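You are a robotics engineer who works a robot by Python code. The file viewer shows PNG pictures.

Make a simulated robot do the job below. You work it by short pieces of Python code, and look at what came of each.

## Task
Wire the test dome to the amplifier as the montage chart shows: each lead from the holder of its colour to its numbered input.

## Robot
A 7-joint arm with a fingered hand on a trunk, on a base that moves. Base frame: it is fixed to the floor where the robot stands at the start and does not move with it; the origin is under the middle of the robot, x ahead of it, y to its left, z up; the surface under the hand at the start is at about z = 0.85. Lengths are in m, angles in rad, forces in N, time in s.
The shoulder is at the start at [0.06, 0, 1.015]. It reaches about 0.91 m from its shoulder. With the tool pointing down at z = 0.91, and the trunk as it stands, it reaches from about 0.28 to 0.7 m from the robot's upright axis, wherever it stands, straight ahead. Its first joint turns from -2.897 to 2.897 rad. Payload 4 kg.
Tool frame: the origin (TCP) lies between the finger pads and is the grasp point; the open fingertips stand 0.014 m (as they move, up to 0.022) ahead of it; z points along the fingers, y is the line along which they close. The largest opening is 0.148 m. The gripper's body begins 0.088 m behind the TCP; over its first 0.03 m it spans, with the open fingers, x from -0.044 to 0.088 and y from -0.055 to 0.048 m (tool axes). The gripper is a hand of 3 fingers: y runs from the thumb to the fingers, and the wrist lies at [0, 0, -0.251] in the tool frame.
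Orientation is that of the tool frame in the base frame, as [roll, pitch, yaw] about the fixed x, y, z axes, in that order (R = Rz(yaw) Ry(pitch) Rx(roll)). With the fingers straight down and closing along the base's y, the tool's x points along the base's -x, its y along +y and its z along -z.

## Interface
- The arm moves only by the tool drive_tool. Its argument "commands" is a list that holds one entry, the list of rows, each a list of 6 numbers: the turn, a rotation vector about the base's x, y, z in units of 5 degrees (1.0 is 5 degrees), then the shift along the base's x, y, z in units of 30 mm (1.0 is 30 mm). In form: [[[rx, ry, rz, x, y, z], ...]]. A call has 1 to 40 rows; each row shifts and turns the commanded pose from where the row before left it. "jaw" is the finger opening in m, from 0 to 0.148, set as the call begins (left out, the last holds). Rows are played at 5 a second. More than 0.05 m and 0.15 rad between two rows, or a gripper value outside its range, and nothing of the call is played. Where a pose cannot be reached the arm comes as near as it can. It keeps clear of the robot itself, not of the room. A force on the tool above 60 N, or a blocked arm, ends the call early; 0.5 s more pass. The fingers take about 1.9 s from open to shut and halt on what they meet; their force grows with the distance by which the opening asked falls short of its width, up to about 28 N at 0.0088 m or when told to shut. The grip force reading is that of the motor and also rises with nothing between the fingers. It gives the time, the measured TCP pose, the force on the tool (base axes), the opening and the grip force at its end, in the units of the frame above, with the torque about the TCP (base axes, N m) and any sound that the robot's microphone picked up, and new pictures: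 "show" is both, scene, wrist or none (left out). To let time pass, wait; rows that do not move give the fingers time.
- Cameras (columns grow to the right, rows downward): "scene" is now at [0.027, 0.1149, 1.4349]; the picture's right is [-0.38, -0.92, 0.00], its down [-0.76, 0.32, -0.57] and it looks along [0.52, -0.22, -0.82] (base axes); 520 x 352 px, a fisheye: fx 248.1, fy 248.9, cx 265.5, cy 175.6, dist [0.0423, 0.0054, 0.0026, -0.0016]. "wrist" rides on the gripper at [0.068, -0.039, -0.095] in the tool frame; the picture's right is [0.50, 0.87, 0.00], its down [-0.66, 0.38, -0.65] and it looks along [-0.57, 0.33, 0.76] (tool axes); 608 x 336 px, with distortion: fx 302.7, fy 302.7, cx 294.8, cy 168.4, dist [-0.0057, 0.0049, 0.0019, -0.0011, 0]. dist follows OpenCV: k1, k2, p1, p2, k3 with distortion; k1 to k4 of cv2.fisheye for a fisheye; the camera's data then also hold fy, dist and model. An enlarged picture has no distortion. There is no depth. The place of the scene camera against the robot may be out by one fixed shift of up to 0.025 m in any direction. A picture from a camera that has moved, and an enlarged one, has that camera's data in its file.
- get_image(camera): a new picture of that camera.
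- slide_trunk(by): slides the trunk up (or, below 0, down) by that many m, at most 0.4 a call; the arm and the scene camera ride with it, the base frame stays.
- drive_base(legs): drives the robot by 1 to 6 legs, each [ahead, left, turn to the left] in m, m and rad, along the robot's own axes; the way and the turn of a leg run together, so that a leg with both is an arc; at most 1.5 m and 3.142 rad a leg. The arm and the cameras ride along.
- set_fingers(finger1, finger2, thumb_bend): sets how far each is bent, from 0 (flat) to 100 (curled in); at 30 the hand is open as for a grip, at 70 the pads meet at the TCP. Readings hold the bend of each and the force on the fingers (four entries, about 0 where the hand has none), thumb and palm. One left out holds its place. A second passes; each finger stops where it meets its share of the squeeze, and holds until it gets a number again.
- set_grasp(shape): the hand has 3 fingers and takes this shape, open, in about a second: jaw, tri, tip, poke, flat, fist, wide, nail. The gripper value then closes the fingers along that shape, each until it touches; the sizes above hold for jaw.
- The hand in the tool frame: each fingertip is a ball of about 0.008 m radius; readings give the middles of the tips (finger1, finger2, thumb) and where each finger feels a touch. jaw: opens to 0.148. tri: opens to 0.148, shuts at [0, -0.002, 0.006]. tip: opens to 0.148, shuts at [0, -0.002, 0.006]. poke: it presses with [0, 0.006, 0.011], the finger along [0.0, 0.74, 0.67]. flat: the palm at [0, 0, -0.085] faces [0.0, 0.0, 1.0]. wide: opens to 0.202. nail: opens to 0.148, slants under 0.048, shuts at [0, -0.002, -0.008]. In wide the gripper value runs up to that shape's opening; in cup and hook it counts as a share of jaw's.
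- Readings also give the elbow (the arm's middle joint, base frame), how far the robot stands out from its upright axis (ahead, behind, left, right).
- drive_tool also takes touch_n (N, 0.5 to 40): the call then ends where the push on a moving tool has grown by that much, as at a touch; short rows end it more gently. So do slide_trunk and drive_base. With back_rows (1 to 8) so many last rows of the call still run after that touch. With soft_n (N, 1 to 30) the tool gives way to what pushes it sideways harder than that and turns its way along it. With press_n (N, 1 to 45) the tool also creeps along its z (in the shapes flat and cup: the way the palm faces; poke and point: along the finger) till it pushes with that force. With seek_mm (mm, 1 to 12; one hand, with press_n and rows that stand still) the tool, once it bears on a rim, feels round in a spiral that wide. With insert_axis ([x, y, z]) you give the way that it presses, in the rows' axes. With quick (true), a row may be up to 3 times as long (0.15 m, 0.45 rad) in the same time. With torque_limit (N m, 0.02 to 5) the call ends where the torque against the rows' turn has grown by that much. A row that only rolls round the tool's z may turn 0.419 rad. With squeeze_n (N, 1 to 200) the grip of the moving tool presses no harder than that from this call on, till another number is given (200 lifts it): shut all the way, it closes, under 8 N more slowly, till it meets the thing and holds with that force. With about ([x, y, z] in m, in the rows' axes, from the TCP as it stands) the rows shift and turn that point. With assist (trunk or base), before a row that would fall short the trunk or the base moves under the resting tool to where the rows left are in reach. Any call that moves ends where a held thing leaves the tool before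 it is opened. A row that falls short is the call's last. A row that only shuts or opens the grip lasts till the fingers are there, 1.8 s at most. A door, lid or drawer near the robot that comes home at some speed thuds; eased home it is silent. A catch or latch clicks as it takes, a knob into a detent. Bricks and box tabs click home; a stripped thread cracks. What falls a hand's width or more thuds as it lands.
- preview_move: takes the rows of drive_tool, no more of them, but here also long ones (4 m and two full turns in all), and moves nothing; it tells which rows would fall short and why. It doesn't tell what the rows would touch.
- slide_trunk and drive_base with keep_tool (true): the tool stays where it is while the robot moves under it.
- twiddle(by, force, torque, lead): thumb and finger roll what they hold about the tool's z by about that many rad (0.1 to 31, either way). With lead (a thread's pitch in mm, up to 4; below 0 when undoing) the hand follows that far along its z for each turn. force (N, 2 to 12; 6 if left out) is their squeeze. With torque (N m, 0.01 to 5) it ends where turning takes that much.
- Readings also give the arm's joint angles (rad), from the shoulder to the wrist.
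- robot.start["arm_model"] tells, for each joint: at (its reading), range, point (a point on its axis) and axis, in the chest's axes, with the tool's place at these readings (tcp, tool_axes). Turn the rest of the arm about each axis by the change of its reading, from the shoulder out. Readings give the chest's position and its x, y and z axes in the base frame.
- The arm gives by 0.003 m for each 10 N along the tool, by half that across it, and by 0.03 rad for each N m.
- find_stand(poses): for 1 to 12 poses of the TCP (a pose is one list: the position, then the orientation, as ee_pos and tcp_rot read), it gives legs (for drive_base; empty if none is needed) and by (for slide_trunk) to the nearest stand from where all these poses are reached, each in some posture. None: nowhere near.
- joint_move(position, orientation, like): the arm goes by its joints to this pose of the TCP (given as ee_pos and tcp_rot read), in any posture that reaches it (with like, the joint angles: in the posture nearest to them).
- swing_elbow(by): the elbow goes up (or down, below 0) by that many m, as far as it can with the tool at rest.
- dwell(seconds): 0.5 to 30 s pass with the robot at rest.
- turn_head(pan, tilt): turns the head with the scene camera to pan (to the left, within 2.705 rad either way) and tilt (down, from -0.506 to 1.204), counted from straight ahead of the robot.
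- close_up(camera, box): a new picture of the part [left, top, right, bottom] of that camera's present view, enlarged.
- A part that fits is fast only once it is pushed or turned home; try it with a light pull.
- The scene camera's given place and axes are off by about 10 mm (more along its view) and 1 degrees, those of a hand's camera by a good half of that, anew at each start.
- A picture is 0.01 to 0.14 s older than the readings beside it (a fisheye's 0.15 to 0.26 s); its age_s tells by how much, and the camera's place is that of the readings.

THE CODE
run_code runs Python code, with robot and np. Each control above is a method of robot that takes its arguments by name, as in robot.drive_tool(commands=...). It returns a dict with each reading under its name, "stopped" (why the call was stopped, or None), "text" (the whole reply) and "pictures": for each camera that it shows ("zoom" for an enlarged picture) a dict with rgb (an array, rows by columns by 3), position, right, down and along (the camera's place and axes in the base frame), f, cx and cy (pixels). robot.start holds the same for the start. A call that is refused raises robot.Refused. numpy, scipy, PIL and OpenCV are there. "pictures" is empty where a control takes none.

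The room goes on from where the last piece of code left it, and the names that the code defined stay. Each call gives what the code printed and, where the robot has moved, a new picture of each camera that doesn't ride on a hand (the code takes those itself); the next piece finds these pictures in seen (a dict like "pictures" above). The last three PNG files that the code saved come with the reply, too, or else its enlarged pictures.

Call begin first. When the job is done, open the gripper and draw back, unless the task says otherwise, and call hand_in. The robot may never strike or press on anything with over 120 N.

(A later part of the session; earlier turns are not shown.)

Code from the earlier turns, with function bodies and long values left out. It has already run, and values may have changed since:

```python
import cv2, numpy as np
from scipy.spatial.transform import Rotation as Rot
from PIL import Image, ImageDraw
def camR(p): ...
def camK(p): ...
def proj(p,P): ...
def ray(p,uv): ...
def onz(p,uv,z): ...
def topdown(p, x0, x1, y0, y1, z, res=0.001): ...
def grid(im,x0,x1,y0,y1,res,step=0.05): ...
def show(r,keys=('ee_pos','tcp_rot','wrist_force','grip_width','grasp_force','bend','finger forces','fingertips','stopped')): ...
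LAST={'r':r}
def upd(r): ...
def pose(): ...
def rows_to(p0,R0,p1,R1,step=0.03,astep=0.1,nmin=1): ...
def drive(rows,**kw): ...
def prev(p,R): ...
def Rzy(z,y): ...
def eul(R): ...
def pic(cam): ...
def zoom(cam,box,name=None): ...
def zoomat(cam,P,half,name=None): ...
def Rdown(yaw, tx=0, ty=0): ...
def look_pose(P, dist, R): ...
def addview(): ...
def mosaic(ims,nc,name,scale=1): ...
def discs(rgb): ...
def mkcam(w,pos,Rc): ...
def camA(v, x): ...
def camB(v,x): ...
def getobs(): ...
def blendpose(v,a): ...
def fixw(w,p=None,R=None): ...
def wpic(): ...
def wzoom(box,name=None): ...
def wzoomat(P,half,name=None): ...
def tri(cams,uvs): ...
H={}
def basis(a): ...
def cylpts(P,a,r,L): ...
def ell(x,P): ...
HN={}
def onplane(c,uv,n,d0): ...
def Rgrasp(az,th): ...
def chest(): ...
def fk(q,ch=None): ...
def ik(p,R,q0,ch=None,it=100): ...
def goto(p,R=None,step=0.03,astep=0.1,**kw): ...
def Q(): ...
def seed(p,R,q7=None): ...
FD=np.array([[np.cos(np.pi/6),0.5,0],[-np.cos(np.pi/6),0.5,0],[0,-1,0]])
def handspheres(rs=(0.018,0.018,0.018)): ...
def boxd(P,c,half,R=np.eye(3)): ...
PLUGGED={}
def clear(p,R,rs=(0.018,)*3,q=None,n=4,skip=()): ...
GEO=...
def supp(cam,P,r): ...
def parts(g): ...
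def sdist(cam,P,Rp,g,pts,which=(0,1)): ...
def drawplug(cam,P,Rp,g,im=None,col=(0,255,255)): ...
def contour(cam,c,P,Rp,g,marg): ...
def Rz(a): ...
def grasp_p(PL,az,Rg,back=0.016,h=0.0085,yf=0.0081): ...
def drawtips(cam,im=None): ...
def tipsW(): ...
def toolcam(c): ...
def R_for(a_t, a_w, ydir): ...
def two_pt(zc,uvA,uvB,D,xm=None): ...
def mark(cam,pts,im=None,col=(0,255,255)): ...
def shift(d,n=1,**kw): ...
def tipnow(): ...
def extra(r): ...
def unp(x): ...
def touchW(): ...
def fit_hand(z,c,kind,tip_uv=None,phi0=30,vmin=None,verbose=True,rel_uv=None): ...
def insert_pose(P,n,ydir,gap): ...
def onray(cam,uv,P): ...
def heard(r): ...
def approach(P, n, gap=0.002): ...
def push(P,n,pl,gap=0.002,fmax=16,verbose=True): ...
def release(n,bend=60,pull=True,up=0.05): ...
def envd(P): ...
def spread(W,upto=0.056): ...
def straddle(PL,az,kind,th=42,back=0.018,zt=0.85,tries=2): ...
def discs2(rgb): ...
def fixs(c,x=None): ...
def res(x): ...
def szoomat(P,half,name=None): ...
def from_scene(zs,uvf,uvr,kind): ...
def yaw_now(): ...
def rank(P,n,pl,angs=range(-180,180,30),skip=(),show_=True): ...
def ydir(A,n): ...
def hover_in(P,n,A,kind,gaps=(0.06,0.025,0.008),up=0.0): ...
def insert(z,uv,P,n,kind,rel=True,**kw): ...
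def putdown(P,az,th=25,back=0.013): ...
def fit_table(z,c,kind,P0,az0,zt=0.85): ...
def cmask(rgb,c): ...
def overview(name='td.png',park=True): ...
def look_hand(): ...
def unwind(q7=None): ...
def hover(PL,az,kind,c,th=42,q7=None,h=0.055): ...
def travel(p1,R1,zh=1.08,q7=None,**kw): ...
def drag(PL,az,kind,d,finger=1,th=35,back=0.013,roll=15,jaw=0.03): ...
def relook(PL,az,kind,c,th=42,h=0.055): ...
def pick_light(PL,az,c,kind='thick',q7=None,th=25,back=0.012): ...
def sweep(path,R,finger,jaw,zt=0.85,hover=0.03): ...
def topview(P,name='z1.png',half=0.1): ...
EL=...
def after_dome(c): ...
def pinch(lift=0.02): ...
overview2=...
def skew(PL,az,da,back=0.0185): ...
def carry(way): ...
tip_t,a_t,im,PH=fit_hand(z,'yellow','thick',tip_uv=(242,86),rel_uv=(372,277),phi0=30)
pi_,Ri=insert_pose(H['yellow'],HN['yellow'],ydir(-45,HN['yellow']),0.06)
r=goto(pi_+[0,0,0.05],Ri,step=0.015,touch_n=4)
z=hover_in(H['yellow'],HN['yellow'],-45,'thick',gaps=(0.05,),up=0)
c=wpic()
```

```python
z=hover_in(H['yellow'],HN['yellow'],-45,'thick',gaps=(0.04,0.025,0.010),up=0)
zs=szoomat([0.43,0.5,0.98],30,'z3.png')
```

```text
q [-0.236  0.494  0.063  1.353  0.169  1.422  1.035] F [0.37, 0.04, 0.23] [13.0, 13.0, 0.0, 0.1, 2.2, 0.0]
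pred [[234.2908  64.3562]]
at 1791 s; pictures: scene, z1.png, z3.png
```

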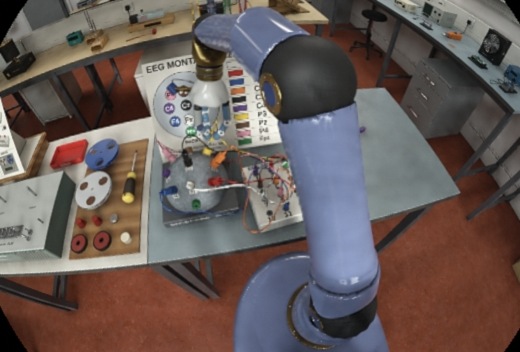

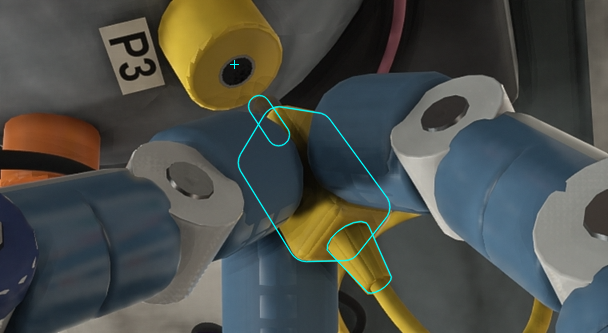

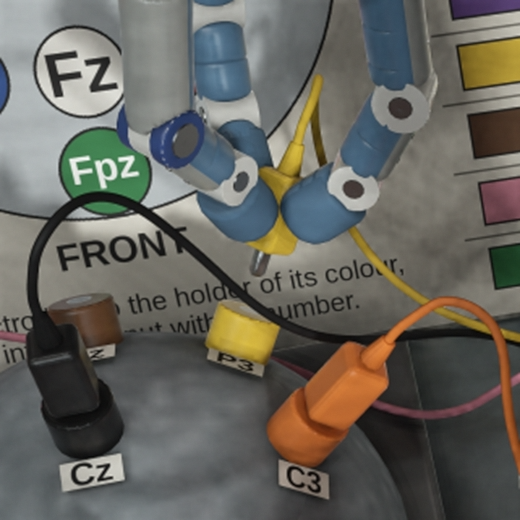

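```python
ok=insert(z,(235.5,71),H['yellow'],HN['yellow'],'thick')
print(ok)
```

```text
corr [-0.     -0.0012  0.0004]
-0.5/0.4:0.3,0.4 1.0/0.3:0.3,0.7 2.5/2.6:2.0,1.0 4.0/2.5:2.3,1.1 5.5/5.5:3.4,1.5 7.0/6.1:4.6,1.5 8.5/5.7:5.4,1.3 10.0/7.2:7.3,1.8 11.5/9.9:5.8,2.4 ['heard: snap']
F [ 2.18 -1.31  5.73] fingers [11.1, 11.0, 0.0, 0.1, 7.5, 0.0]
pull [3.4, 2.9, -0.1, -2.4]
after [-0.7, -0.4, -0.4] [0.0, 0.1, 0.1, 0.0, 0.0, 0.1] []
True
at 1806 s; pictures: scene, z1.png
```

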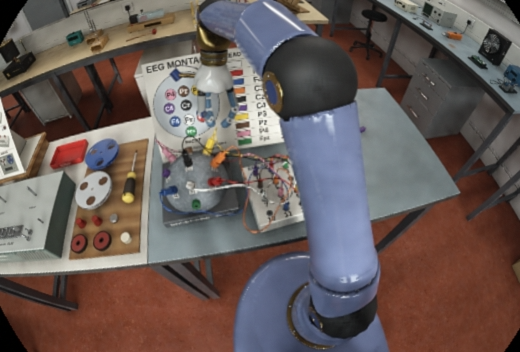

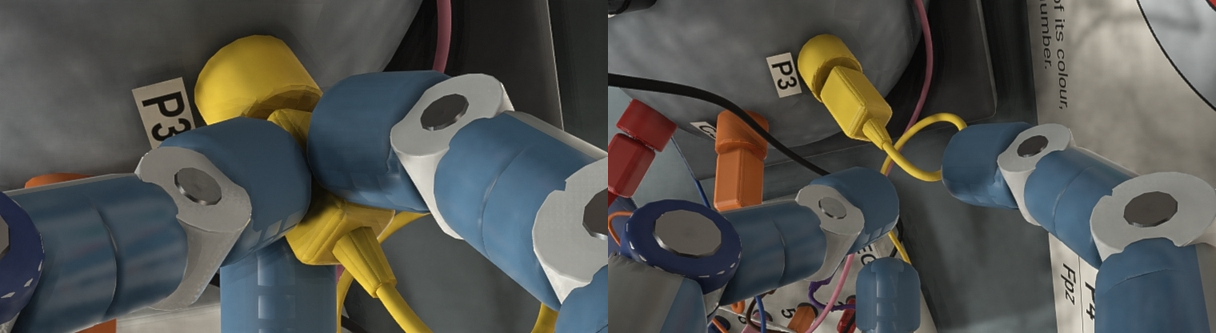

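```python
PLUGGED['e_yellow']=(H['yellow'],HN['yellow'],0.010)
r=shift(np.array([-0.02,0,0.07]),4,touch_n=4)
ov=overview2()
za=szoomat([0.42,0.24,0.87],34); zb=szoomat([0.35,0.33,0.92],35)
mosaic([za['rgb'],zb['rgb']],2,'z1.png')
```

```text
q [ 0.632  0.293 -0.663  1.278  0.173  1.627 -0.211] elbow [0.0989, 0.225, 1.3262] [(0.3569, 'p_black', 'forearm')]
at 1816 s; pictures: scene, td.png, z1.png
```

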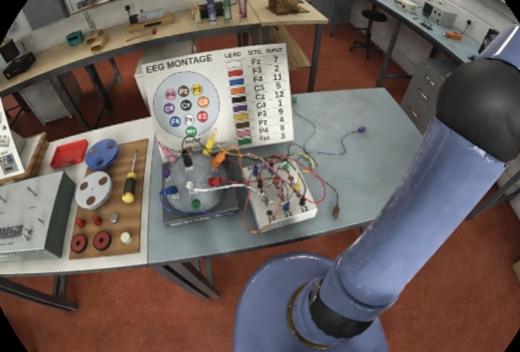

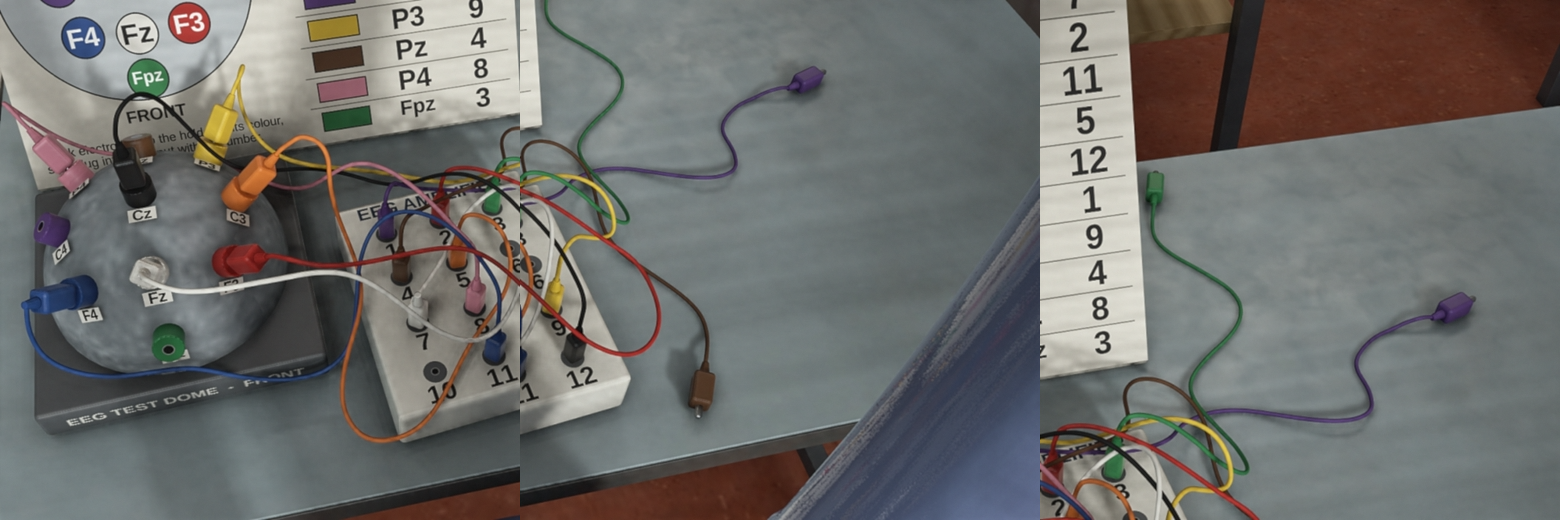

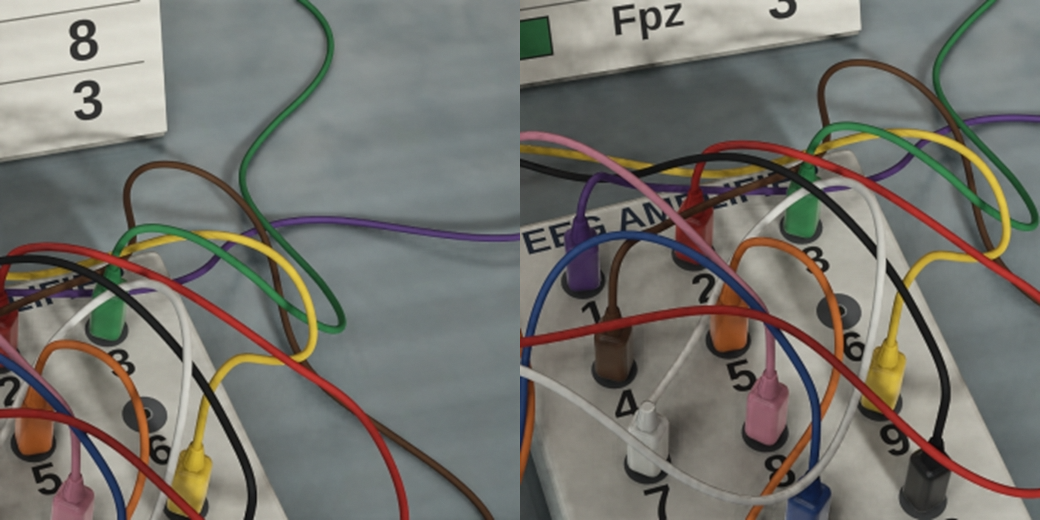

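```python
travel(np.array([0.3,0.1,1.16]),Rdown(np.radians(-120)),zh=1.14,jaw=0.06)
r=upd(robot.drive_base(legs=[[0,-0.22,0]])); print(r['robot x, y, heading'],r['stopped'])
unwind()
PL,az=EL['green']
for azh,th in ((-14,43),(-14,30),(-14,22),(10,43),(20,35),(30,30),(40,30)):
    Rg=Rgrasp(np.radians(azh),np.radians(th)); pg=grasp_p(PL,az,Rg,back=0.018,h=0.009)
    q,e,_=seed(pg,Rg)
    print(azh,th,round(e,4),np.round(q,2),clear(pg,Rg,rs=(0.03,)*3,q=q,skip=('table',),n=2))
```

```text
q [ 0.136  0.017 -0.518  1.47   0.016  1.655  1.435] elbow [0.0436, 0.2948, 1.348] [(0.2878, 'p_yellow', 'thtip')]
[-0.0463, 0.0955, 0.007] None
-14 43 0.0 [-0.25  0.82 -0.02  1.38 -0.91  0.4  -1.89] [(-0.0156, 'chart', 'neck'), (0.1401, 'amp', 'forearm')]
-14 30 0.0 [-0.2   0.91 -0.    1.1  -0.35  0.68 -2.47] [(-0.0169, 'chart', 'neck'), (0.1758, 'p_green', 'forearm')]
-14 22 0.0 [-0.18  1.02 -0.    0.84 -0.19  0.94 -2.63] [(-0.025, 'chart', 'forearm'), (0.1774, 'p_green', 'forearm')]
10 43 0.0 [-0.16  0.78 -0.08  1.46  0.51  0.17  2.62] [(0.0318, 'chart', 'neck'), (0.1667, 'amp', 'forearm')]
20 35 0.0 [-0.07  0.84  0.    1.27  0.35  0.46  2.6 ] [(0.0447, 'chart', 'palm'), (0.2005, 'amp', 'forearm')]
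30 30 0.0 [-0.05  0.91  0.    1.09  0.36  0.69  2.44] [(0.0546, 'chart', 'palm'), (0.2139, 'amp', 'forearm')]
40 30 0.0 [-0.02  0.96  0.    1.01  0.45  0.81  2.21] [(0.0652, 'chart', 'palm'), (0.2192, 'amp', 'forearm')]
at 1822 s; pictures: scene
```

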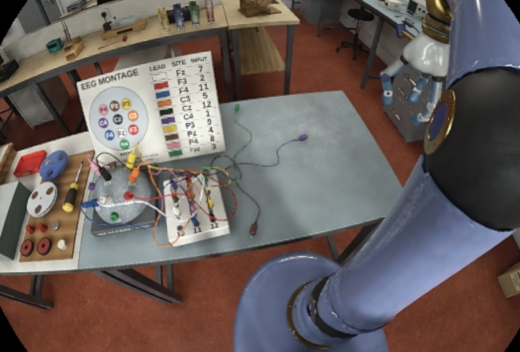

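```python
PL,az=EL['green']
Rg=Rgrasp(np.radians(35),np.radians(30))
pg=np.array([0.68,0.14,0.93])
r=goto([0.5,0.05,1.08],Rdown(np.radians(-145))); print(Q(),clear(*pose(),q=Q(),n=2))
r=goto([0.62,0.09,1.0],Rg); print(Q(),clear(*pose(),q=Q(),n=2))
r=goto(pg,Rg,step=0.015); print(Q(),clear(*pose(),q=Q(),n=2))
upd(robot.dwell(seconds=0.5))
z=wzoomat(PL,75); P,A=fit_table(z,'green','thick',PL,az); print(P,np.degrees(A))
Image.fromarray(drawplug(z,P,Rz(A),GEO['thick'])).save('z1.png')
Image.fromarray(wpic()['rgb']).save('z2.png')
```

```text
[-0.131  0.424 -0.356  1.197  0.145  1.541  2.334] [(0.182, 'chart', 'thpip'), (0.2164, 'table', 'f2tip')]
[ 0.014  0.513 -0.208  1.396  0.583  0.932  2.08 ] [(0.1256, 'chart', 'thpip'), (0.1311, 'table', 'f1tip')]
[-0.051  0.747 -0.187  1.211  0.6    0.85   2.149] [(0.0626, 'table', 'f2tip'), (0.0854, 'chart', 'palm')]
fit green thick [ 0.7252  0.1814 -0.3265] inl 159 n 161 med 0.84
[0.7252 0.1814 0.8575] -18.705401774368053
at 1828 s; pictures: scene, z1.png, z2.png
```

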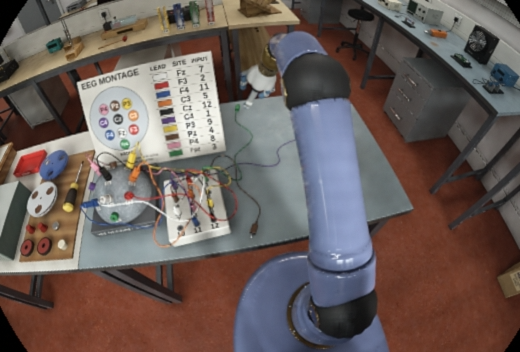

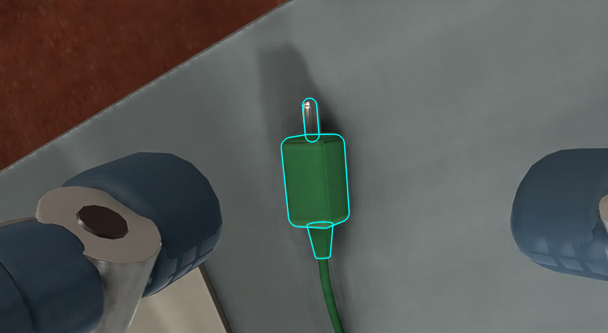

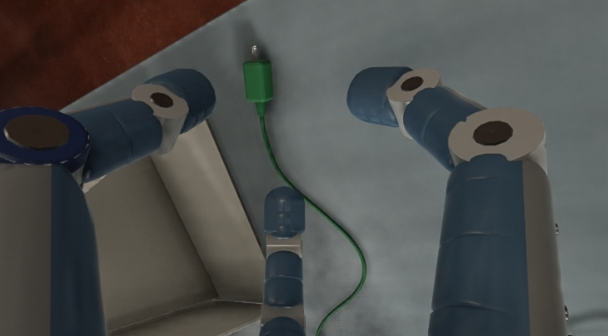

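```python
EL['green']=(P,A)
jaw=0.06; r_=0.008+jaw*0.5; ft=FD[1]*r_+[0,0,0.006]
P0=np.array([0.718,0.208,0.8595]); pp=P0-Rg@ft
print(pp,clear(pp,Rg,rs=(r_,)*3,q=seed(pp,Rg,2.2)[0],n=3))
ok=sweep([(0.718,0.208),(0.708,0.178),(0.700,0.145)],Rg,1,jaw)
r=goto(np.array([0.67,0.11,0.93]),Rg,step=0.015); upd(robot.dwell(seconds=0.5))
z=wzoomat([0.71,0.14,0.857],90,'z1.png')
```

```text
[0.7479 0.1888 0.8742] [(0.0015, 'table', 'f1tip'), (0.0621, 'chart', 'forearm'), (0.2049, 'p_green', 'forearm')]
STOPPED stopped in row 15: the force on the tool changed by as much as was asked; the commanded pose now lies on the row's line, as far along as the tool got
down [0.7187 0.2091 0.8598] [0.6, 0.2, 0.1, 0.0, 0.1, 0.0] [[0.7556, 0.1582, 0.8506], None, None]
[0.7073 0.1778 0.8615] [0.0, 0.1] 0.0
[0.7019 0.1455 0.8605] [0.1, 0.1] 0.0
at 1843 s; pictures: scene, z1.png
```

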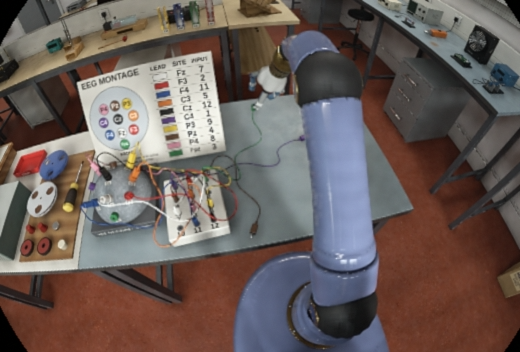

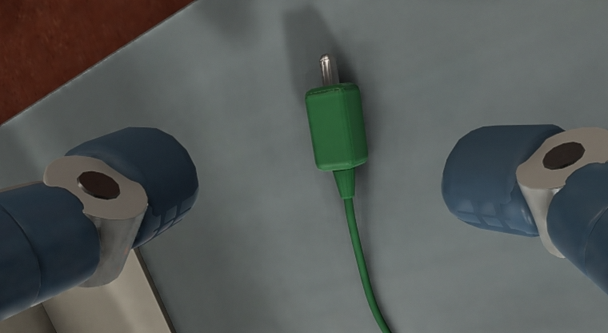

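```python
print(GEO)
A0,B0=onz(z,[(331,100),(342,165)],0.8575); a0=np.arctan2(*(A0-B0)[1::-1])
P,A=fit_table(z,'green','thick',A0,a0); print(P,np.degrees(A))
Image.fromarray(drawplug(z,P,Rz(A),GEO['thick'])).save('z1.png')
EL['green']=(P,A)
for th in (42,44):
  for q7 in (-2.5,2.5):
    Rg2=Rgrasp(A,np.radians(th)); pg=grasp_p(P,A,Rg2,back=0.018,h=0.009)
    q,e,_=seed(pg,Rg2,q7)
    print(th,round(e,4),np.round(q,2),clear(pg,Rg2,rs=(0.02,)*3,q=q,skip=('table',),n=2))
```

```text
{'thin': {'L': 0.026, 'W': 0.0118, 'T': 0.0118, 'rc': 0.003, 'r1': 0.004, 'r2': 0.0023, 'Lr': 0.01, 'pl': 0.014, 'pr': 0.0015}, 'thick': {'L': 0.0258, 'W': 0.015, 'T': 0.015, 'rc': 0.003, 'r1': 0.004, 'r2': 0.0023, 'Lr': 0.01, 'pl': 0.01, 'pr': 0.002}}
fit green thick [ 0.7167  0.1259 -0.2126] inl 144 n 145 med 0.82
[0.7167 0.1259 0.8575] -12.180360682357556
42 0.0 [-0.16  0.76 -0.05  1.5  -0.82  0.27 -2.06] [(0.0433, 'chart', 'neck'), (0.1615, 'amp', 'forearm')]
42 0.0001 [-0.53  0.85 -0.63  1.5   0.68  0.25  3.  ] [(0.0433, 'chart', 'neck'), (0.1552, 'amp', 'forearm')]
44 0.0 [-0.2   0.75 -0.1   1.53 -0.96  0.23 -1.89] [(0.0434, 'chart', 'neck'), (0.1533, 'amp', 'forearm')]
44 0.0 [-0.53  0.84 -0.6   1.53  0.67  0.18  3.  ] [(0.0434, 'chart', 'neck'), (0.1492, 'amp', 'forearm')]
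at 1843 s; pictures: z1.png
```

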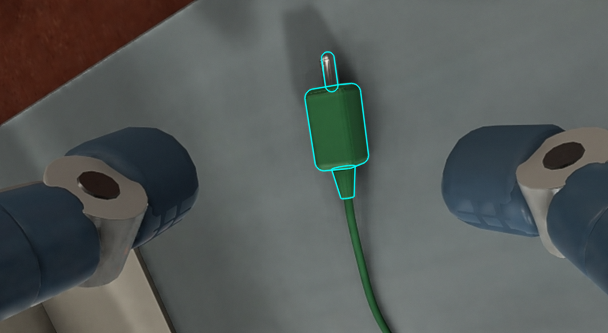

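```python
r=goto([0.6,0.06,1.0],Rg); r=goto([0.46,0.03,1.1],Rdown(np.radians(-145)))
PL,az=EL['green']
travel(np.array([0.46,0.03,1.1]),Rdown(np.radians(155)),zh=1.1,q7=-2.6,jaw=0.06)
Rg2=Rgrasp(az,np.radians(42))
r=goto([0.6,0.07,1.02],Rgrasp(np.radians(-20),np.radians(28))); print(Q(),r['elbow'],clear(*pose(),q=Q(),n=2))
r=goto([0.67,0.10,0.95],Rg2,step=0.015); print(Q(),r['elbow'],clear(*pose(),q=Q(),n=2))
PL,az,z=relook(PL,az,'thick','green',th=42); print(PL,np.degrees(az),Q(),clear(*pose(),q=Q(),n=2))
```

```text
q [ 0.412  0.3    0.347  1.311 -0.098  1.55  -2.775] elbow [0.1376, 0.0535, 1.322] [(0.2359, 'chart', 'f2pip')]
[ 0.204  0.4    0.312  1.506 -0.426  0.84  -2.505] [0.1753, 0.0758, 1.3076] [(0.1088, 'chart', 'f2pip'), (0.1515, 'table', 'f2tip')]
[ 0.024  0.543  0.133  1.599 -0.738  0.377 -2.25 ] [0.2161, 0.0963, 1.2808] [(0.0779, 'chart', 'palm'), (0.0828, 'table', 'f1tip')]
fit green thick [ 0.7162  0.1271 -0.207 ] inl 162 n 163 med 0.54
[0.7162 0.1271 0.8575] -11.858810469093669 [-0.08   0.602  0.045  1.59  -0.81   0.333 -2.129] [(0.0531, 'chart', 'palm'), (0.0572, 'table', 'f1tip')]
at 1864 s; pictures: scene, z2.png
```

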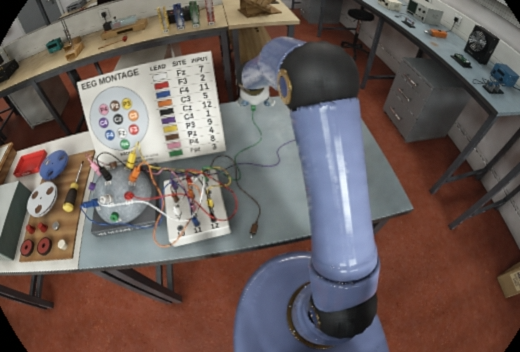

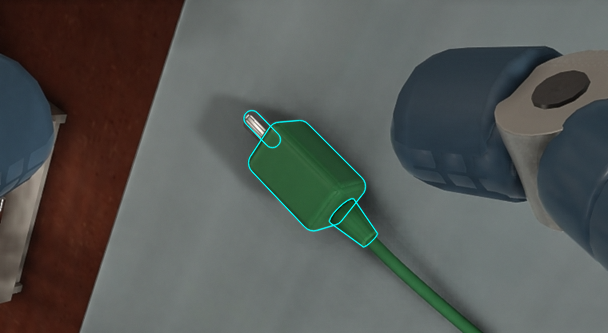

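```python
ok=straddle(PL,az,'thick',th=42,back=0.0185,tries=2)
if ok:
    ok=pinch()
    if ok:
        p,R=pose(); r=goto(p+[-0.05,-0.03,0.07],R,step=0.015,touch_n=3.5); print(r['wrist_force'],r['finger forces'],Q())
print(ok)
```

```text
STOPPED stopped in row 11: the force on the tool changed by as much as was asked; the commanded pose now lies on the row's line, as far along as the tool got
[0.6926 0.1117 0.8589 0.7018 0.1487 0.859 ] [0.7, 0.3, 0.1, 0.0, 0.0, 0.0] [[0.6978, 0.1136, 0.8498], None, None]
[0.696  0.1152 0.8587 0.7031 0.1481 0.8594] [1.3, 1.4, 0.0, 0.0, 0.0, 0.0] [[0.7001, 0.1167, 0.8496], [0.7063, 0.1432, 0.85], None]
pinch [1.8, 1.6] [[0.7008, 0.1205, 0.8529], [0.7058, 0.1402, 0.8524], None]
pinch [1.7, 3.5] [[0.6998, 0.1239, 0.8601], [0.7056, 0.1389, 0.8547], None]
lift [1.6, 1.5] [[0.0064, 0.0065, 0.007], [-0.0082, 0.0075, 0.0073], None]
closed [12.4, 12.1, 0.1, 0.1, 3.6, 0.0] [[0.0126, 0.006, 0.0062], [-0.0129, 0.0055, 0.0058], [-0.0004, -0.006, 0.0051]] [[0.0073, 0.0062, 0.0056], [-0.0081, 0.0063, 0.0058], [0.0005, -0.0009, 0.0082]]
[1.0, -0.1, -0.3] [12.8, 12.5, 0.1, 0.0, 3.1, 0.0] [ 0.026  0.482  0.134  1.676 -0.766  0.365 -2.222]
True
at 1883 s; pictures: scene, z2.png
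```

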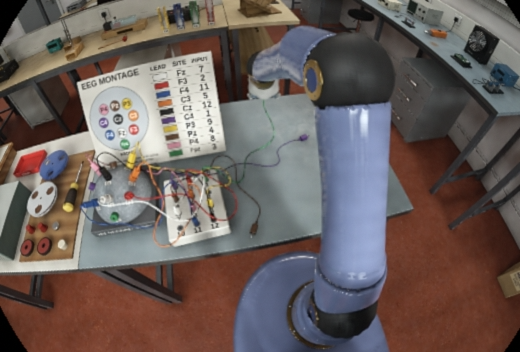

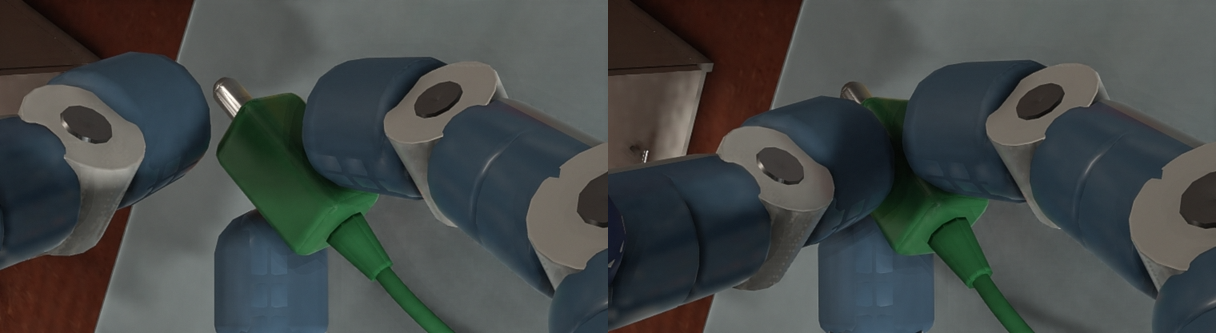

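```python
r=goto([0.56,0.07,1.0],Rgrasp(np.radians(-22),np.radians(22)),step=0.02,touch_n=3.5); print(Q())
ok=carry((([0.46,0.1,1.06],150),([0.38,0.13,1.13],150)))
z=look_hand()
zs=szoomat([0.40,0.27,0.93],55,'z2.png')
```

```text
[ 0.25   0.361  0.347  1.592 -0.37   0.892 -2.51 ]
[0.46 0.1  1.06] [1.0, 0.8, 0.2] [] -2.5
[0.38 0.13 1.13] [-1.2, -0.1, 0.2] [] -2.5
hold [12.8, 12.6, 0.0, 0.0, 2.8, 0.0] [-0.08, 0.05, -0.07]
at 1900 s; pictures: scene, z1.png, z2.png
```

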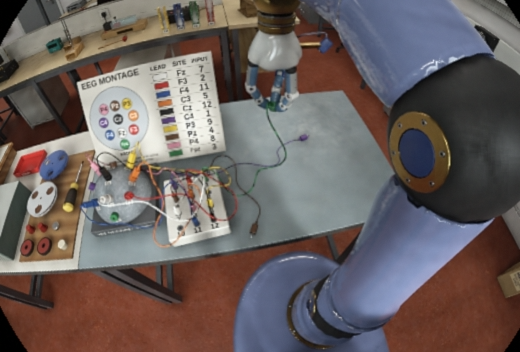

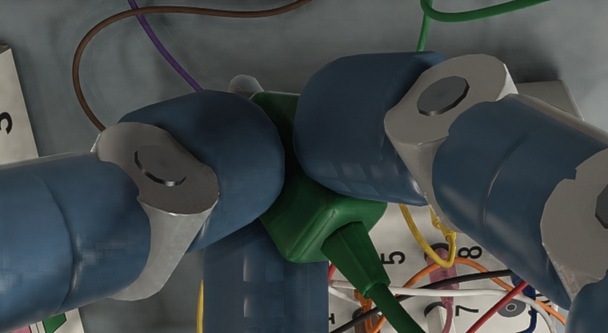

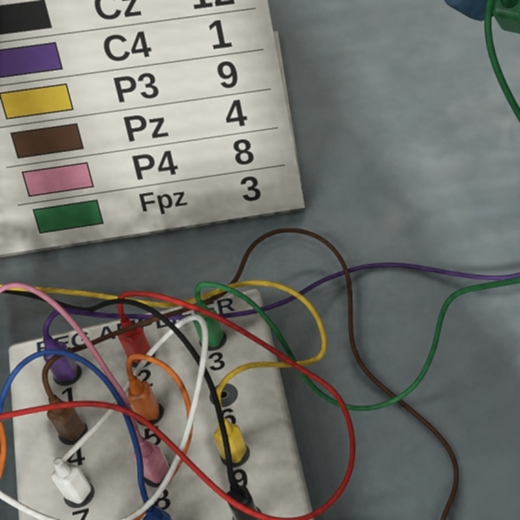

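```python
tip_t,a_t,im,PH=fit_hand(z,'green','thick',tip_uv=(244,87),rel_uv=(377,287),phi0=30)
Image.fromarray(im).save('z1.png')
ok=carry((([0.34,0.12,1.2],140),))
r=upd(robot.drive_base(legs=[[-0.06,0.22,0]],touch_n=4)); print(r['robot x, y, heading'],r['stopped'],r['ee_pos'],r['wrist_force'])
rank(H['green'],HN['green'],0.010,angs=range(75,181,15),skip=('h_green',))
zs=szoomat([0.36,0.36,0.98],75,'z2.png')
```

```text
in hand: back 0.0186 side -0.0005 off 0.0039 phi 33.8 yaw 0.8 roll -0.6 n 114 med 1.06 extra [-3.   0.5 -0.1 -1.   2.4 -1.4  0.6] tip [-0.0001 -0.0068  0.0319] a [ 0.0139 -0.5561  0.831 ]
[0.34 0.12 1.2 ] [-0.2, -0.5, -0.2] [] -2.4
[-0.1126, 0.3161, 0.004] None [0.2773, 0.335, 1.2014] [-0.7, -0.5, -0.4]
75 ik 0.214 q [-0.6  0.3  0.   2.6  0.  -1.6 -1.1] [(-0.0096, 'table', 'cam'), (0.0188, 'dome', 'thtip'), (0.0231, 'domebase', 'thpip')]
90 ik 0.227 q [-0.5  0.1 -0.   2.6 -0.2 -1.2 -1.3] [(0.0099, 'table', 'cam'), (0.0188, 'dome', 'thtip'), (0.0217, 'amp', 'cam')]
105 ik 0.141 q [ 1.2 -1.5  1.4  2.6 -0.6 -1.6 -0. ] [(0.0061, 'amp', 'cam'), (0.0188, 'dome', 'thtip'), (0.027, 'e_red', 'thpip')]
120 ik 0.111 q [-1.9 -0.4 -1.3  2.6 -2.9  0.5  0.8] [(0.0167, 'e_red', 'thpip'), (0.0188, 'dome', 'thtip'), (0.0231, 'amp', 'cam')]
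135 ik 0.040 q [-1.5 -0.2 -0.9  2.6 -2.9  0.2  0.8] [(0.0147, 'e_red', 'thpip'), (0.0188, 'dome', 'thtip'), (0.025, 'e_white', 'thdip')]
150 ik 0.000 q [ 0.  -0.1  0.6  2.5 -0.3  0.  -1.8] [(0.0159, 'e_white', 'thdip'), (0.0188, 'dome', 'thtip'), (0.0201, 'h_white', 'thdip')]
165 ik 0.000 q [-0.7 -0.1  0.   2.4 -0.8  0.3 -1.5] [(0.0059, 'e_white', 'thm'), (0.0149, 'h_white', 'thdip'), (0.0188, 'dome', 'thtip')]
180 ik 0.000 q [-0.8  0.   0.   2.3 -0.8  0.5 -1.7] [(-0.0021, 'e_white', 'thm'), (0.0123, 'h_white', 'thdip'), (0.0188, 'dome', 'thtip')]
at 1909 s; pictures: scene, z1.png, z2.png
```

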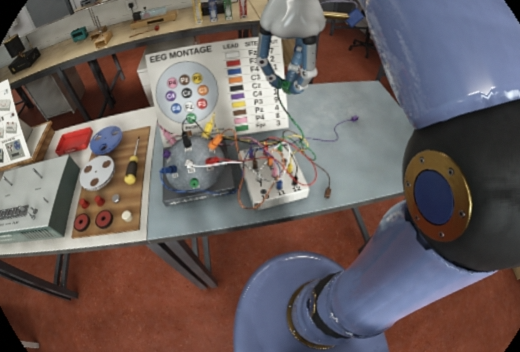

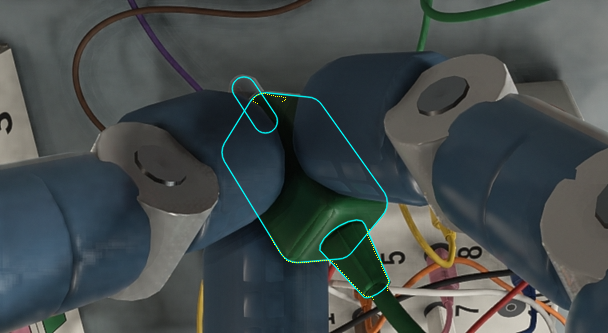

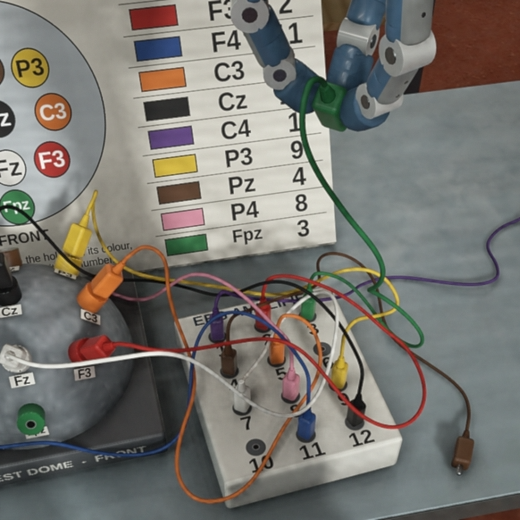

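```python
r1=robot.turn_head(pan=2.6,tilt=0.9); r2=robot.turn_head(pan=-2.6,tilt=0.9); r3=upd(robot.turn_head(pan=0.2,tilt=0.85))
mosaic([r1['pictures']['scene']['rgb'],r2['pictures']['scene']['rgb']],2,'z1.png')
```

```text
at 1919 s; pictures: scene, z1.png
```

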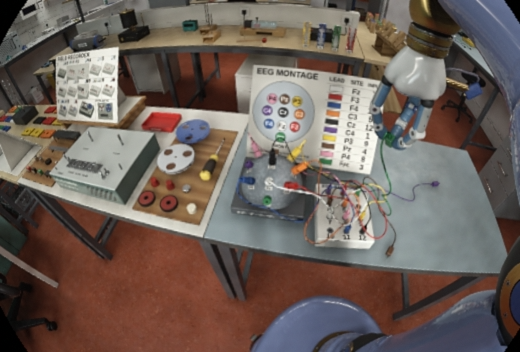

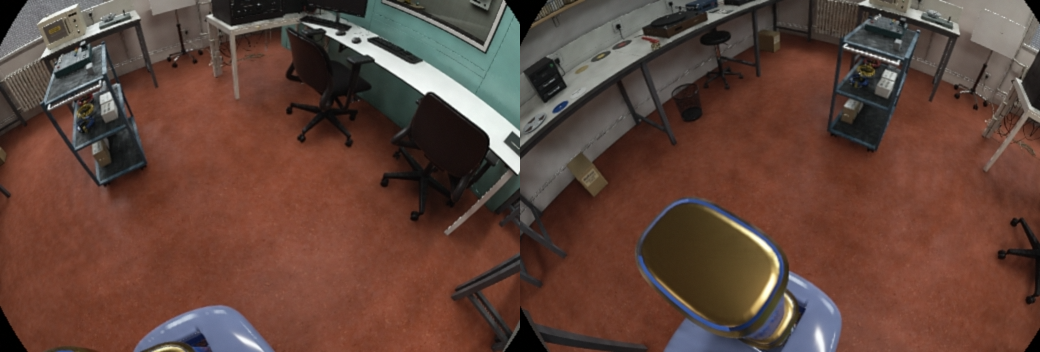

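```python
r=upd(robot.drive_base(legs=[[-0.17,0.03,0]],keep_tool=True)); print(r['robot x, y, heading'],r['stopped'],r['ee_pos'],r['wrist_force'],Q(),r['finger forces'])
rank(H['green'],HN['green'],0.010,angs=list(range(125,166,10))+list(range(-165,-124,10)),skip=('h_green',))
```

```text
[-0.255, 0.3356, 0.011] None [0.2744, 0.3366, 1.2013] [-0.2, 0.3, -0.4] [ 0.19   0.466  0.38   0.742 -0.183  1.957 -2.354] [13.0, 12.8, 0.0, 0.1, 2.4, 0.0]
125 ik 0.000 q [-0.2  0.2  0.   2.3 -0.9 -0.4 -1.2] [(0.0149, 'e_red', 'thpip'), (0.0188, 'dome', 'thtip'), (0.0282, 'h_red', 'thdip')]
135 ik 0.000 q [-0.1  0.2  0.2  2.2 -1.1 -0.3 -1.2] [(0.0147, 'e_red', 'thpip'), (0.0188, 'dome', 'thtip'), (0.025, 'e_white', 'thdip')]
145 ik 0.000 q [-0.3  0.2  0.   2.2  1.5  0.2  2.4] [(0.0188, 'dome', 'thtip'), (0.0188, 'e_white', 'thdip'), (0.0189, 'e_red', 'thpip')]
155 ik 0.000 q [-0.3  0.2  0.   2.1  0.4  0.1 -2.9] [(0.013, 'e_white', 'thdip'), (0.0181, 'h_white', 'thdip'), (0.0188, 'dome', 'thtip')]
165 ik 0.000 q [-0.4  0.2 -0.   2.1 -0.2  0.2 -2.4] [(0.0059, 'e_white', 'thm'), (0.0149, 'h_white', 'thdip'), (0.0188, 'dome', 'thtip')]
-165 ik 0.000 q [-0.6  0.3  0.   1.9 -0.7  0.6 -2.2] [(0.0009, 'e_white', 'thm'), (0.0131, 'h_white', 'thdip'), (0.0188, 'dome', 'thtip')]
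-155 ik 0.000 q [-0.7  0.3  0.   1.9 -0.8  0.7 -2.2] [(0.0077, 'e_white', 'thm'), (0.0155, 'h_white', 'thdip'), (0.0188, 'dome', 'thtip')]
-145 ik 0.000 q [-0.7  0.4  0.   1.9 -0.9  0.8 -2.2] [(0.0142, 'e_white', 'thdip'), (0.0188, 'dome', 'thtip'), (0.0189, 'h_white', 'thdip')]
-135 ik 0.000 q [-0.8  0.4  0.   1.8 -1.   0.9 -2.3] [(0.0171, 'e_blue', 'thpip'), (0.0188, 'dome', 'thtip'), (0.0201, 'e_white', 'thdip')]
-125 ik 0.000 q [-0.8  0.5 -0.   1.8 -1.1  1.  -2.3] [(0.0143, 'e_blue', 'thpip'), (0.0188, 'dome', 'thtip'), (0.0263, 'e_white', 'thdip')]
at 1923 s; pictures: scene
```

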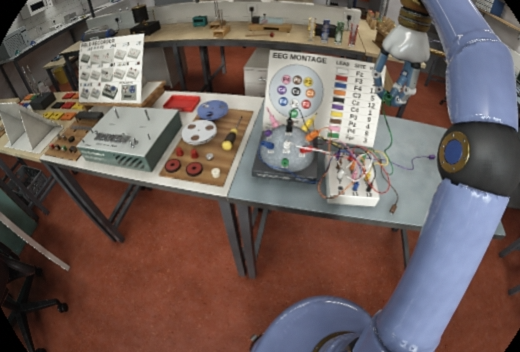

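```python
A=-140; n=HN['green']
pi_,Ri=insert_pose(H['green'],n,ydir(A,n),0.05); print(pi_,Ri[:,2])
p0,R0=pose()
from scipy.spatial.transform import Slerp
Rm=Rgrasp(np.radians(-10),np.radians(38))
way=[(np.array([0.27,0.42,1.12]),Rm),(pi_+[0,-0.02,0.07],Ri),(pi_,Ri)]
q=Q(); pa,Ra=p0,R0
for pb,Rb in way:
    sl=Slerp([0,1],Rot.from_matrix([Ra,Rb]))
    for t in (0.25,0.5,0.75,1):
        p=pa+(pb-pa)*t; R=sl(t).as_matrix(); q,e,_=ik(p,R,q); print(np.round(p,2),round(e,4),np.round(q,2),clear(p,R,q=q,n=1))
    pa,Ra=pb,Rb
```

```text
[0.2291 0.5562 0.9652] [ 0.5952 -0.2978 -0.7464]
[0.27 0.36 1.18] 0.0 [-0.08  0.25  0.    1.13 -0.08  1.62 -2.49] [(0.2272, 'e_red', 'f2tip')]
[0.27 0.38 1.16] 0.0 [-0.17  0.1   0.    1.41 -0.16  1.33 -2.51] [(0.2002, 'e_red', 'f2tip')]
[0.27 0.4  1.14] 0.0 [-0.26 -0.01  0.    1.66 -0.27  1.07 -2.49] [(0.1738, 'e_red', 'f2tip')]
[0.27 0.42 1.12] 0.0 [-0.34 -0.09  0.    1.88 -0.44  0.81 -2.4 ] [(0.1485, 'e_red', 'f2tip')]
[0.26 0.45 1.1 ] 0.0 [-0.46 -0.06  0.    1.9  -0.57  0.85 -2.38] [(0.1268, 'e_red', 'f2tip')]
[0.25 0.48 1.08] 0.0 [-0.58 -0.    0.    1.92 -0.68  0.9  -2.37] [(0.1095, 'e_white', 'f2tip')]
[0.24 0.51 1.06] 0.0 [-0.69  0.06  0.    1.92 -0.77  0.96 -2.38] [(0.0903, 'e_white', 'thtip')]
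[0.23 0.54 1.04] 0.0 [-0.79  0.14  0.    1.91 -0.84  1.02 -2.4 ] [(0.0746, 'e_white', 'thtip')]
[0.23 0.54 1.02] 0.0 [-0.8   0.17  0.    1.93 -0.86  0.99 -2.35] [(0.0648, 'e_white', 'thtip')]
[0.23 0.55 1.  ] 0.0 [-0.8   0.2   0.    1.95 -0.89  0.96 -2.3 ] [(0.0581, 'e_white', 'thd')]
[0.23 0.55 0.98] 0.0 [-0.81  0.24 -0.    1.96 -0.91  0.94 -2.25] [(0.054, 'e_white', 'thd')]
[0.23 0.56 0.97] 0.0 [-0.82  0.27 -0.    1.97 -0.94  0.92 -2.2 ] [(0.0539, 'e_white', 'thdip')]
at 1923 s; pictures: none, as the robot has not moved
```

```python
for pb,Rb in way:
    r=goto(pb,Rb,step=0.015,astep=0.08,touch_n=3.5); print(np.round(r['ee_pos'],3),r['wrist_force'],heard(r),Q())
    if r['stopped']: break
r=upd(robot.dwell(seconds=0.5)); print(r['mean force'],r['finger forces'])
c=wpic(); Image.fromarray(mark(c,[H['green']])).save('z1.png'); zs=szoomat([0.32,0.42,0.93],60,'z2.png')
```

```text
[0.27  0.418 1.119] [-0.6, 0.7, 0.4] [] [ 0.18  -0.108  0.464  1.88  -0.339  0.782 -2.496]
[0.229 0.536 1.037] [0.9, 0.2, -0.9] [] [-0.124  0.183  0.74   1.908 -0.96   1.112 -2.318]
[0.231 0.558 0.964] [0.0, 0.3, -0.2] [] [-0.229  0.351  0.703  1.963 -1.131  1.094 -2.084]
[0.04, -0.09, 0.23] [13.4, 13.3, 0.0, 0.0, 1.8, 0.1]
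at 1938 s; pictures: scene, z1.png, z2.png
```

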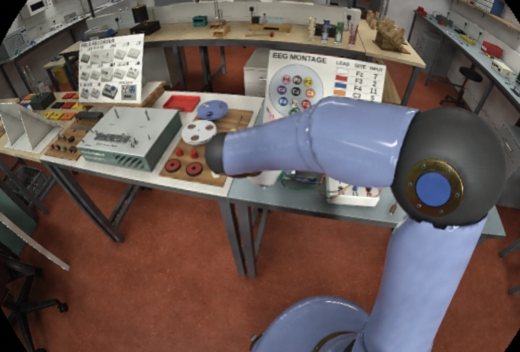

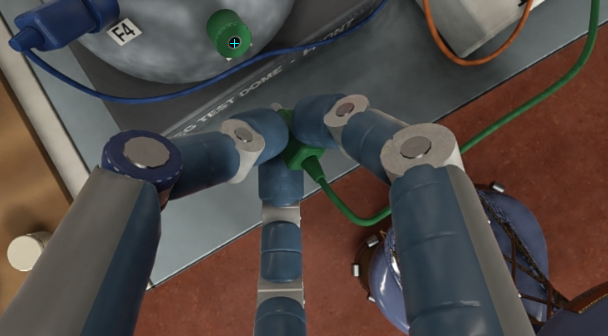

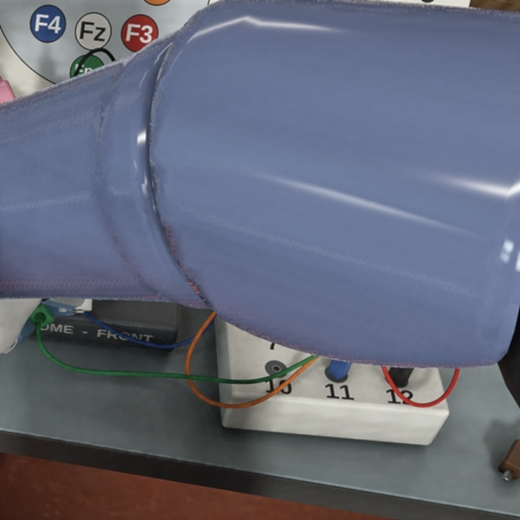

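```python
z=hover_in(H['green'],HN['green'],-140,'thick',gaps=(0.04,0.025,0.010),up=0)
```

```text
q [-0.223  0.429  0.661  1.906 -1.201  1.065 -2.089] F [0.04, 0.12, 0.21] [13.3, 13.1, 0.0, 0.1, 1.7, 0.0]
pred [[225.8547  59.6991]]
at 1942 s; pictures: scene, z1.png
```

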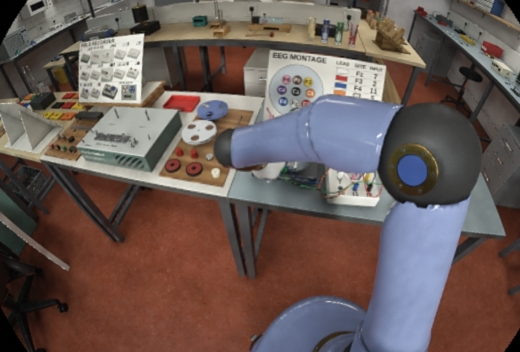

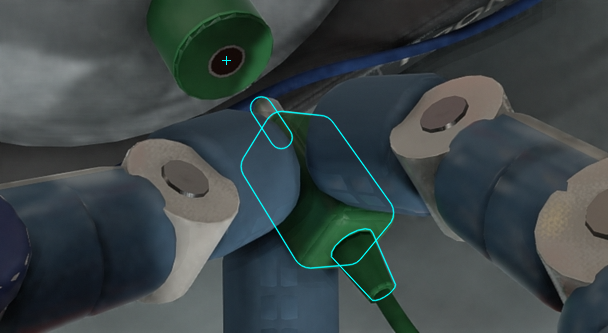

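```python
ok=insert(z,(225,61.5),H['green'],HN['green'],'thick')
print(ok)
```

```text
corr [-0.0002  0.0003 -0.0001]
-0.5/-0.2:-0.2,0.5 1.0/1.6:0.6,1.0 2.5/3.0:1.2,1.4 4.0/3.1:2.7,1.1 5.5/5.5:3.8,1.1 7.0/6.5:4.4,1.4 8.5/6.6:5.8,0.9 10.0/7.8:7.3,1.0 11.5/9.7:5.6,1.1 13.0/10.0:6.3,1.8 ['heard: snap']
F [-5.1  -1.04  4.01] fingers [14.3, 13.1, 0.0, 0.1, 2.2, 0.0]
pull [6.5, 3.5, 1.5, 1.4, -1.9]
after [-0.2, -1.0, 0.1] [0.0, 0.1, 0.1, 0.0, 0.0, 0.1] []
True
at 1958 s; pictures: scene, z1.png
```

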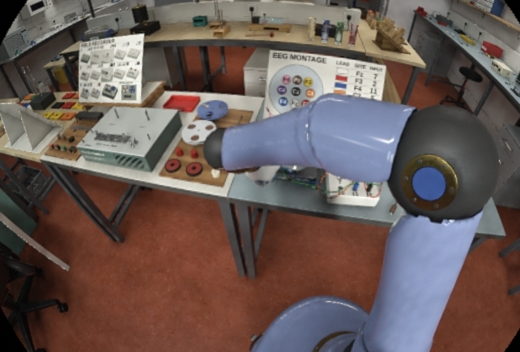

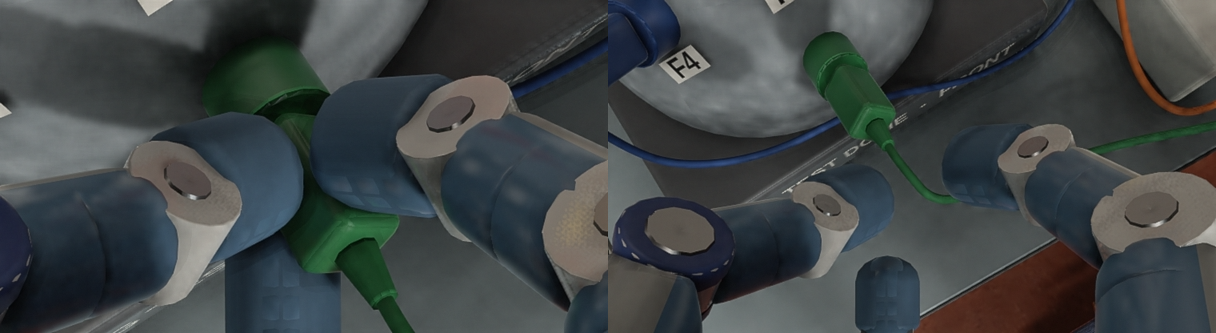

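```python
PLUGGED['e_green']=(H['green'],HN['green'],0.010)
r=shift(np.array([-0.015,0,0.08]),5,touch_n=4); print(r['wrist_force'])
r=goto([0.24,0.44,1.13],Rgrasp(np.radians(-10),np.radians(35)),step=0.02,touch_n=4); print(Q())
r=goto([0.2,0.3,1.17],Rdown(np.radians(130)),jaw=0.06); print(Q())
travel(np.array([0.1,0.25,1.17]),Rdown(0),zh=1.16,jaw=0.06)
b=LAST['r']['robot x, y, heading']
r=upd(robot.drive_base(legs=[[-0.048-b[0],0.312-b[1],-b[2]]])); print(r['robot x, y, heading'],r['stopped'])
unwind(); ov=overview2()
za=szoomat([0.40,0.24,0.87],36); zb=szoomat([0.35,0.33,0.92],35)
mosaic([za['rgb'],zb['rgb']],2,'z1.png')
```

```text
[0.5, 0.1, 0.2]
[ 0.117 -0.143  0.464  1.85  -0.297  0.908 -2.471]
[ 0.304  0.126  0.232  1.312 -0.026  1.709 -2.339]
q [ 0.51  -0.155  0.185  1.613  0.024  1.679 -0.316] elbow [-0.2043, 0.3512, 1.35] [(0.2834, 'p_black', 'f1tip')]
[-0.0429, 0.3145, -0.003] None
q [ 0.902  0.225 -0.284  1.316  0.059  1.604 -0.134] elbow [0.0744, 0.2179, 1.3313] [(0.373, 'p_black', 'forearm')]
at 1983 s; pictures: scene, td.png, z1.png
```

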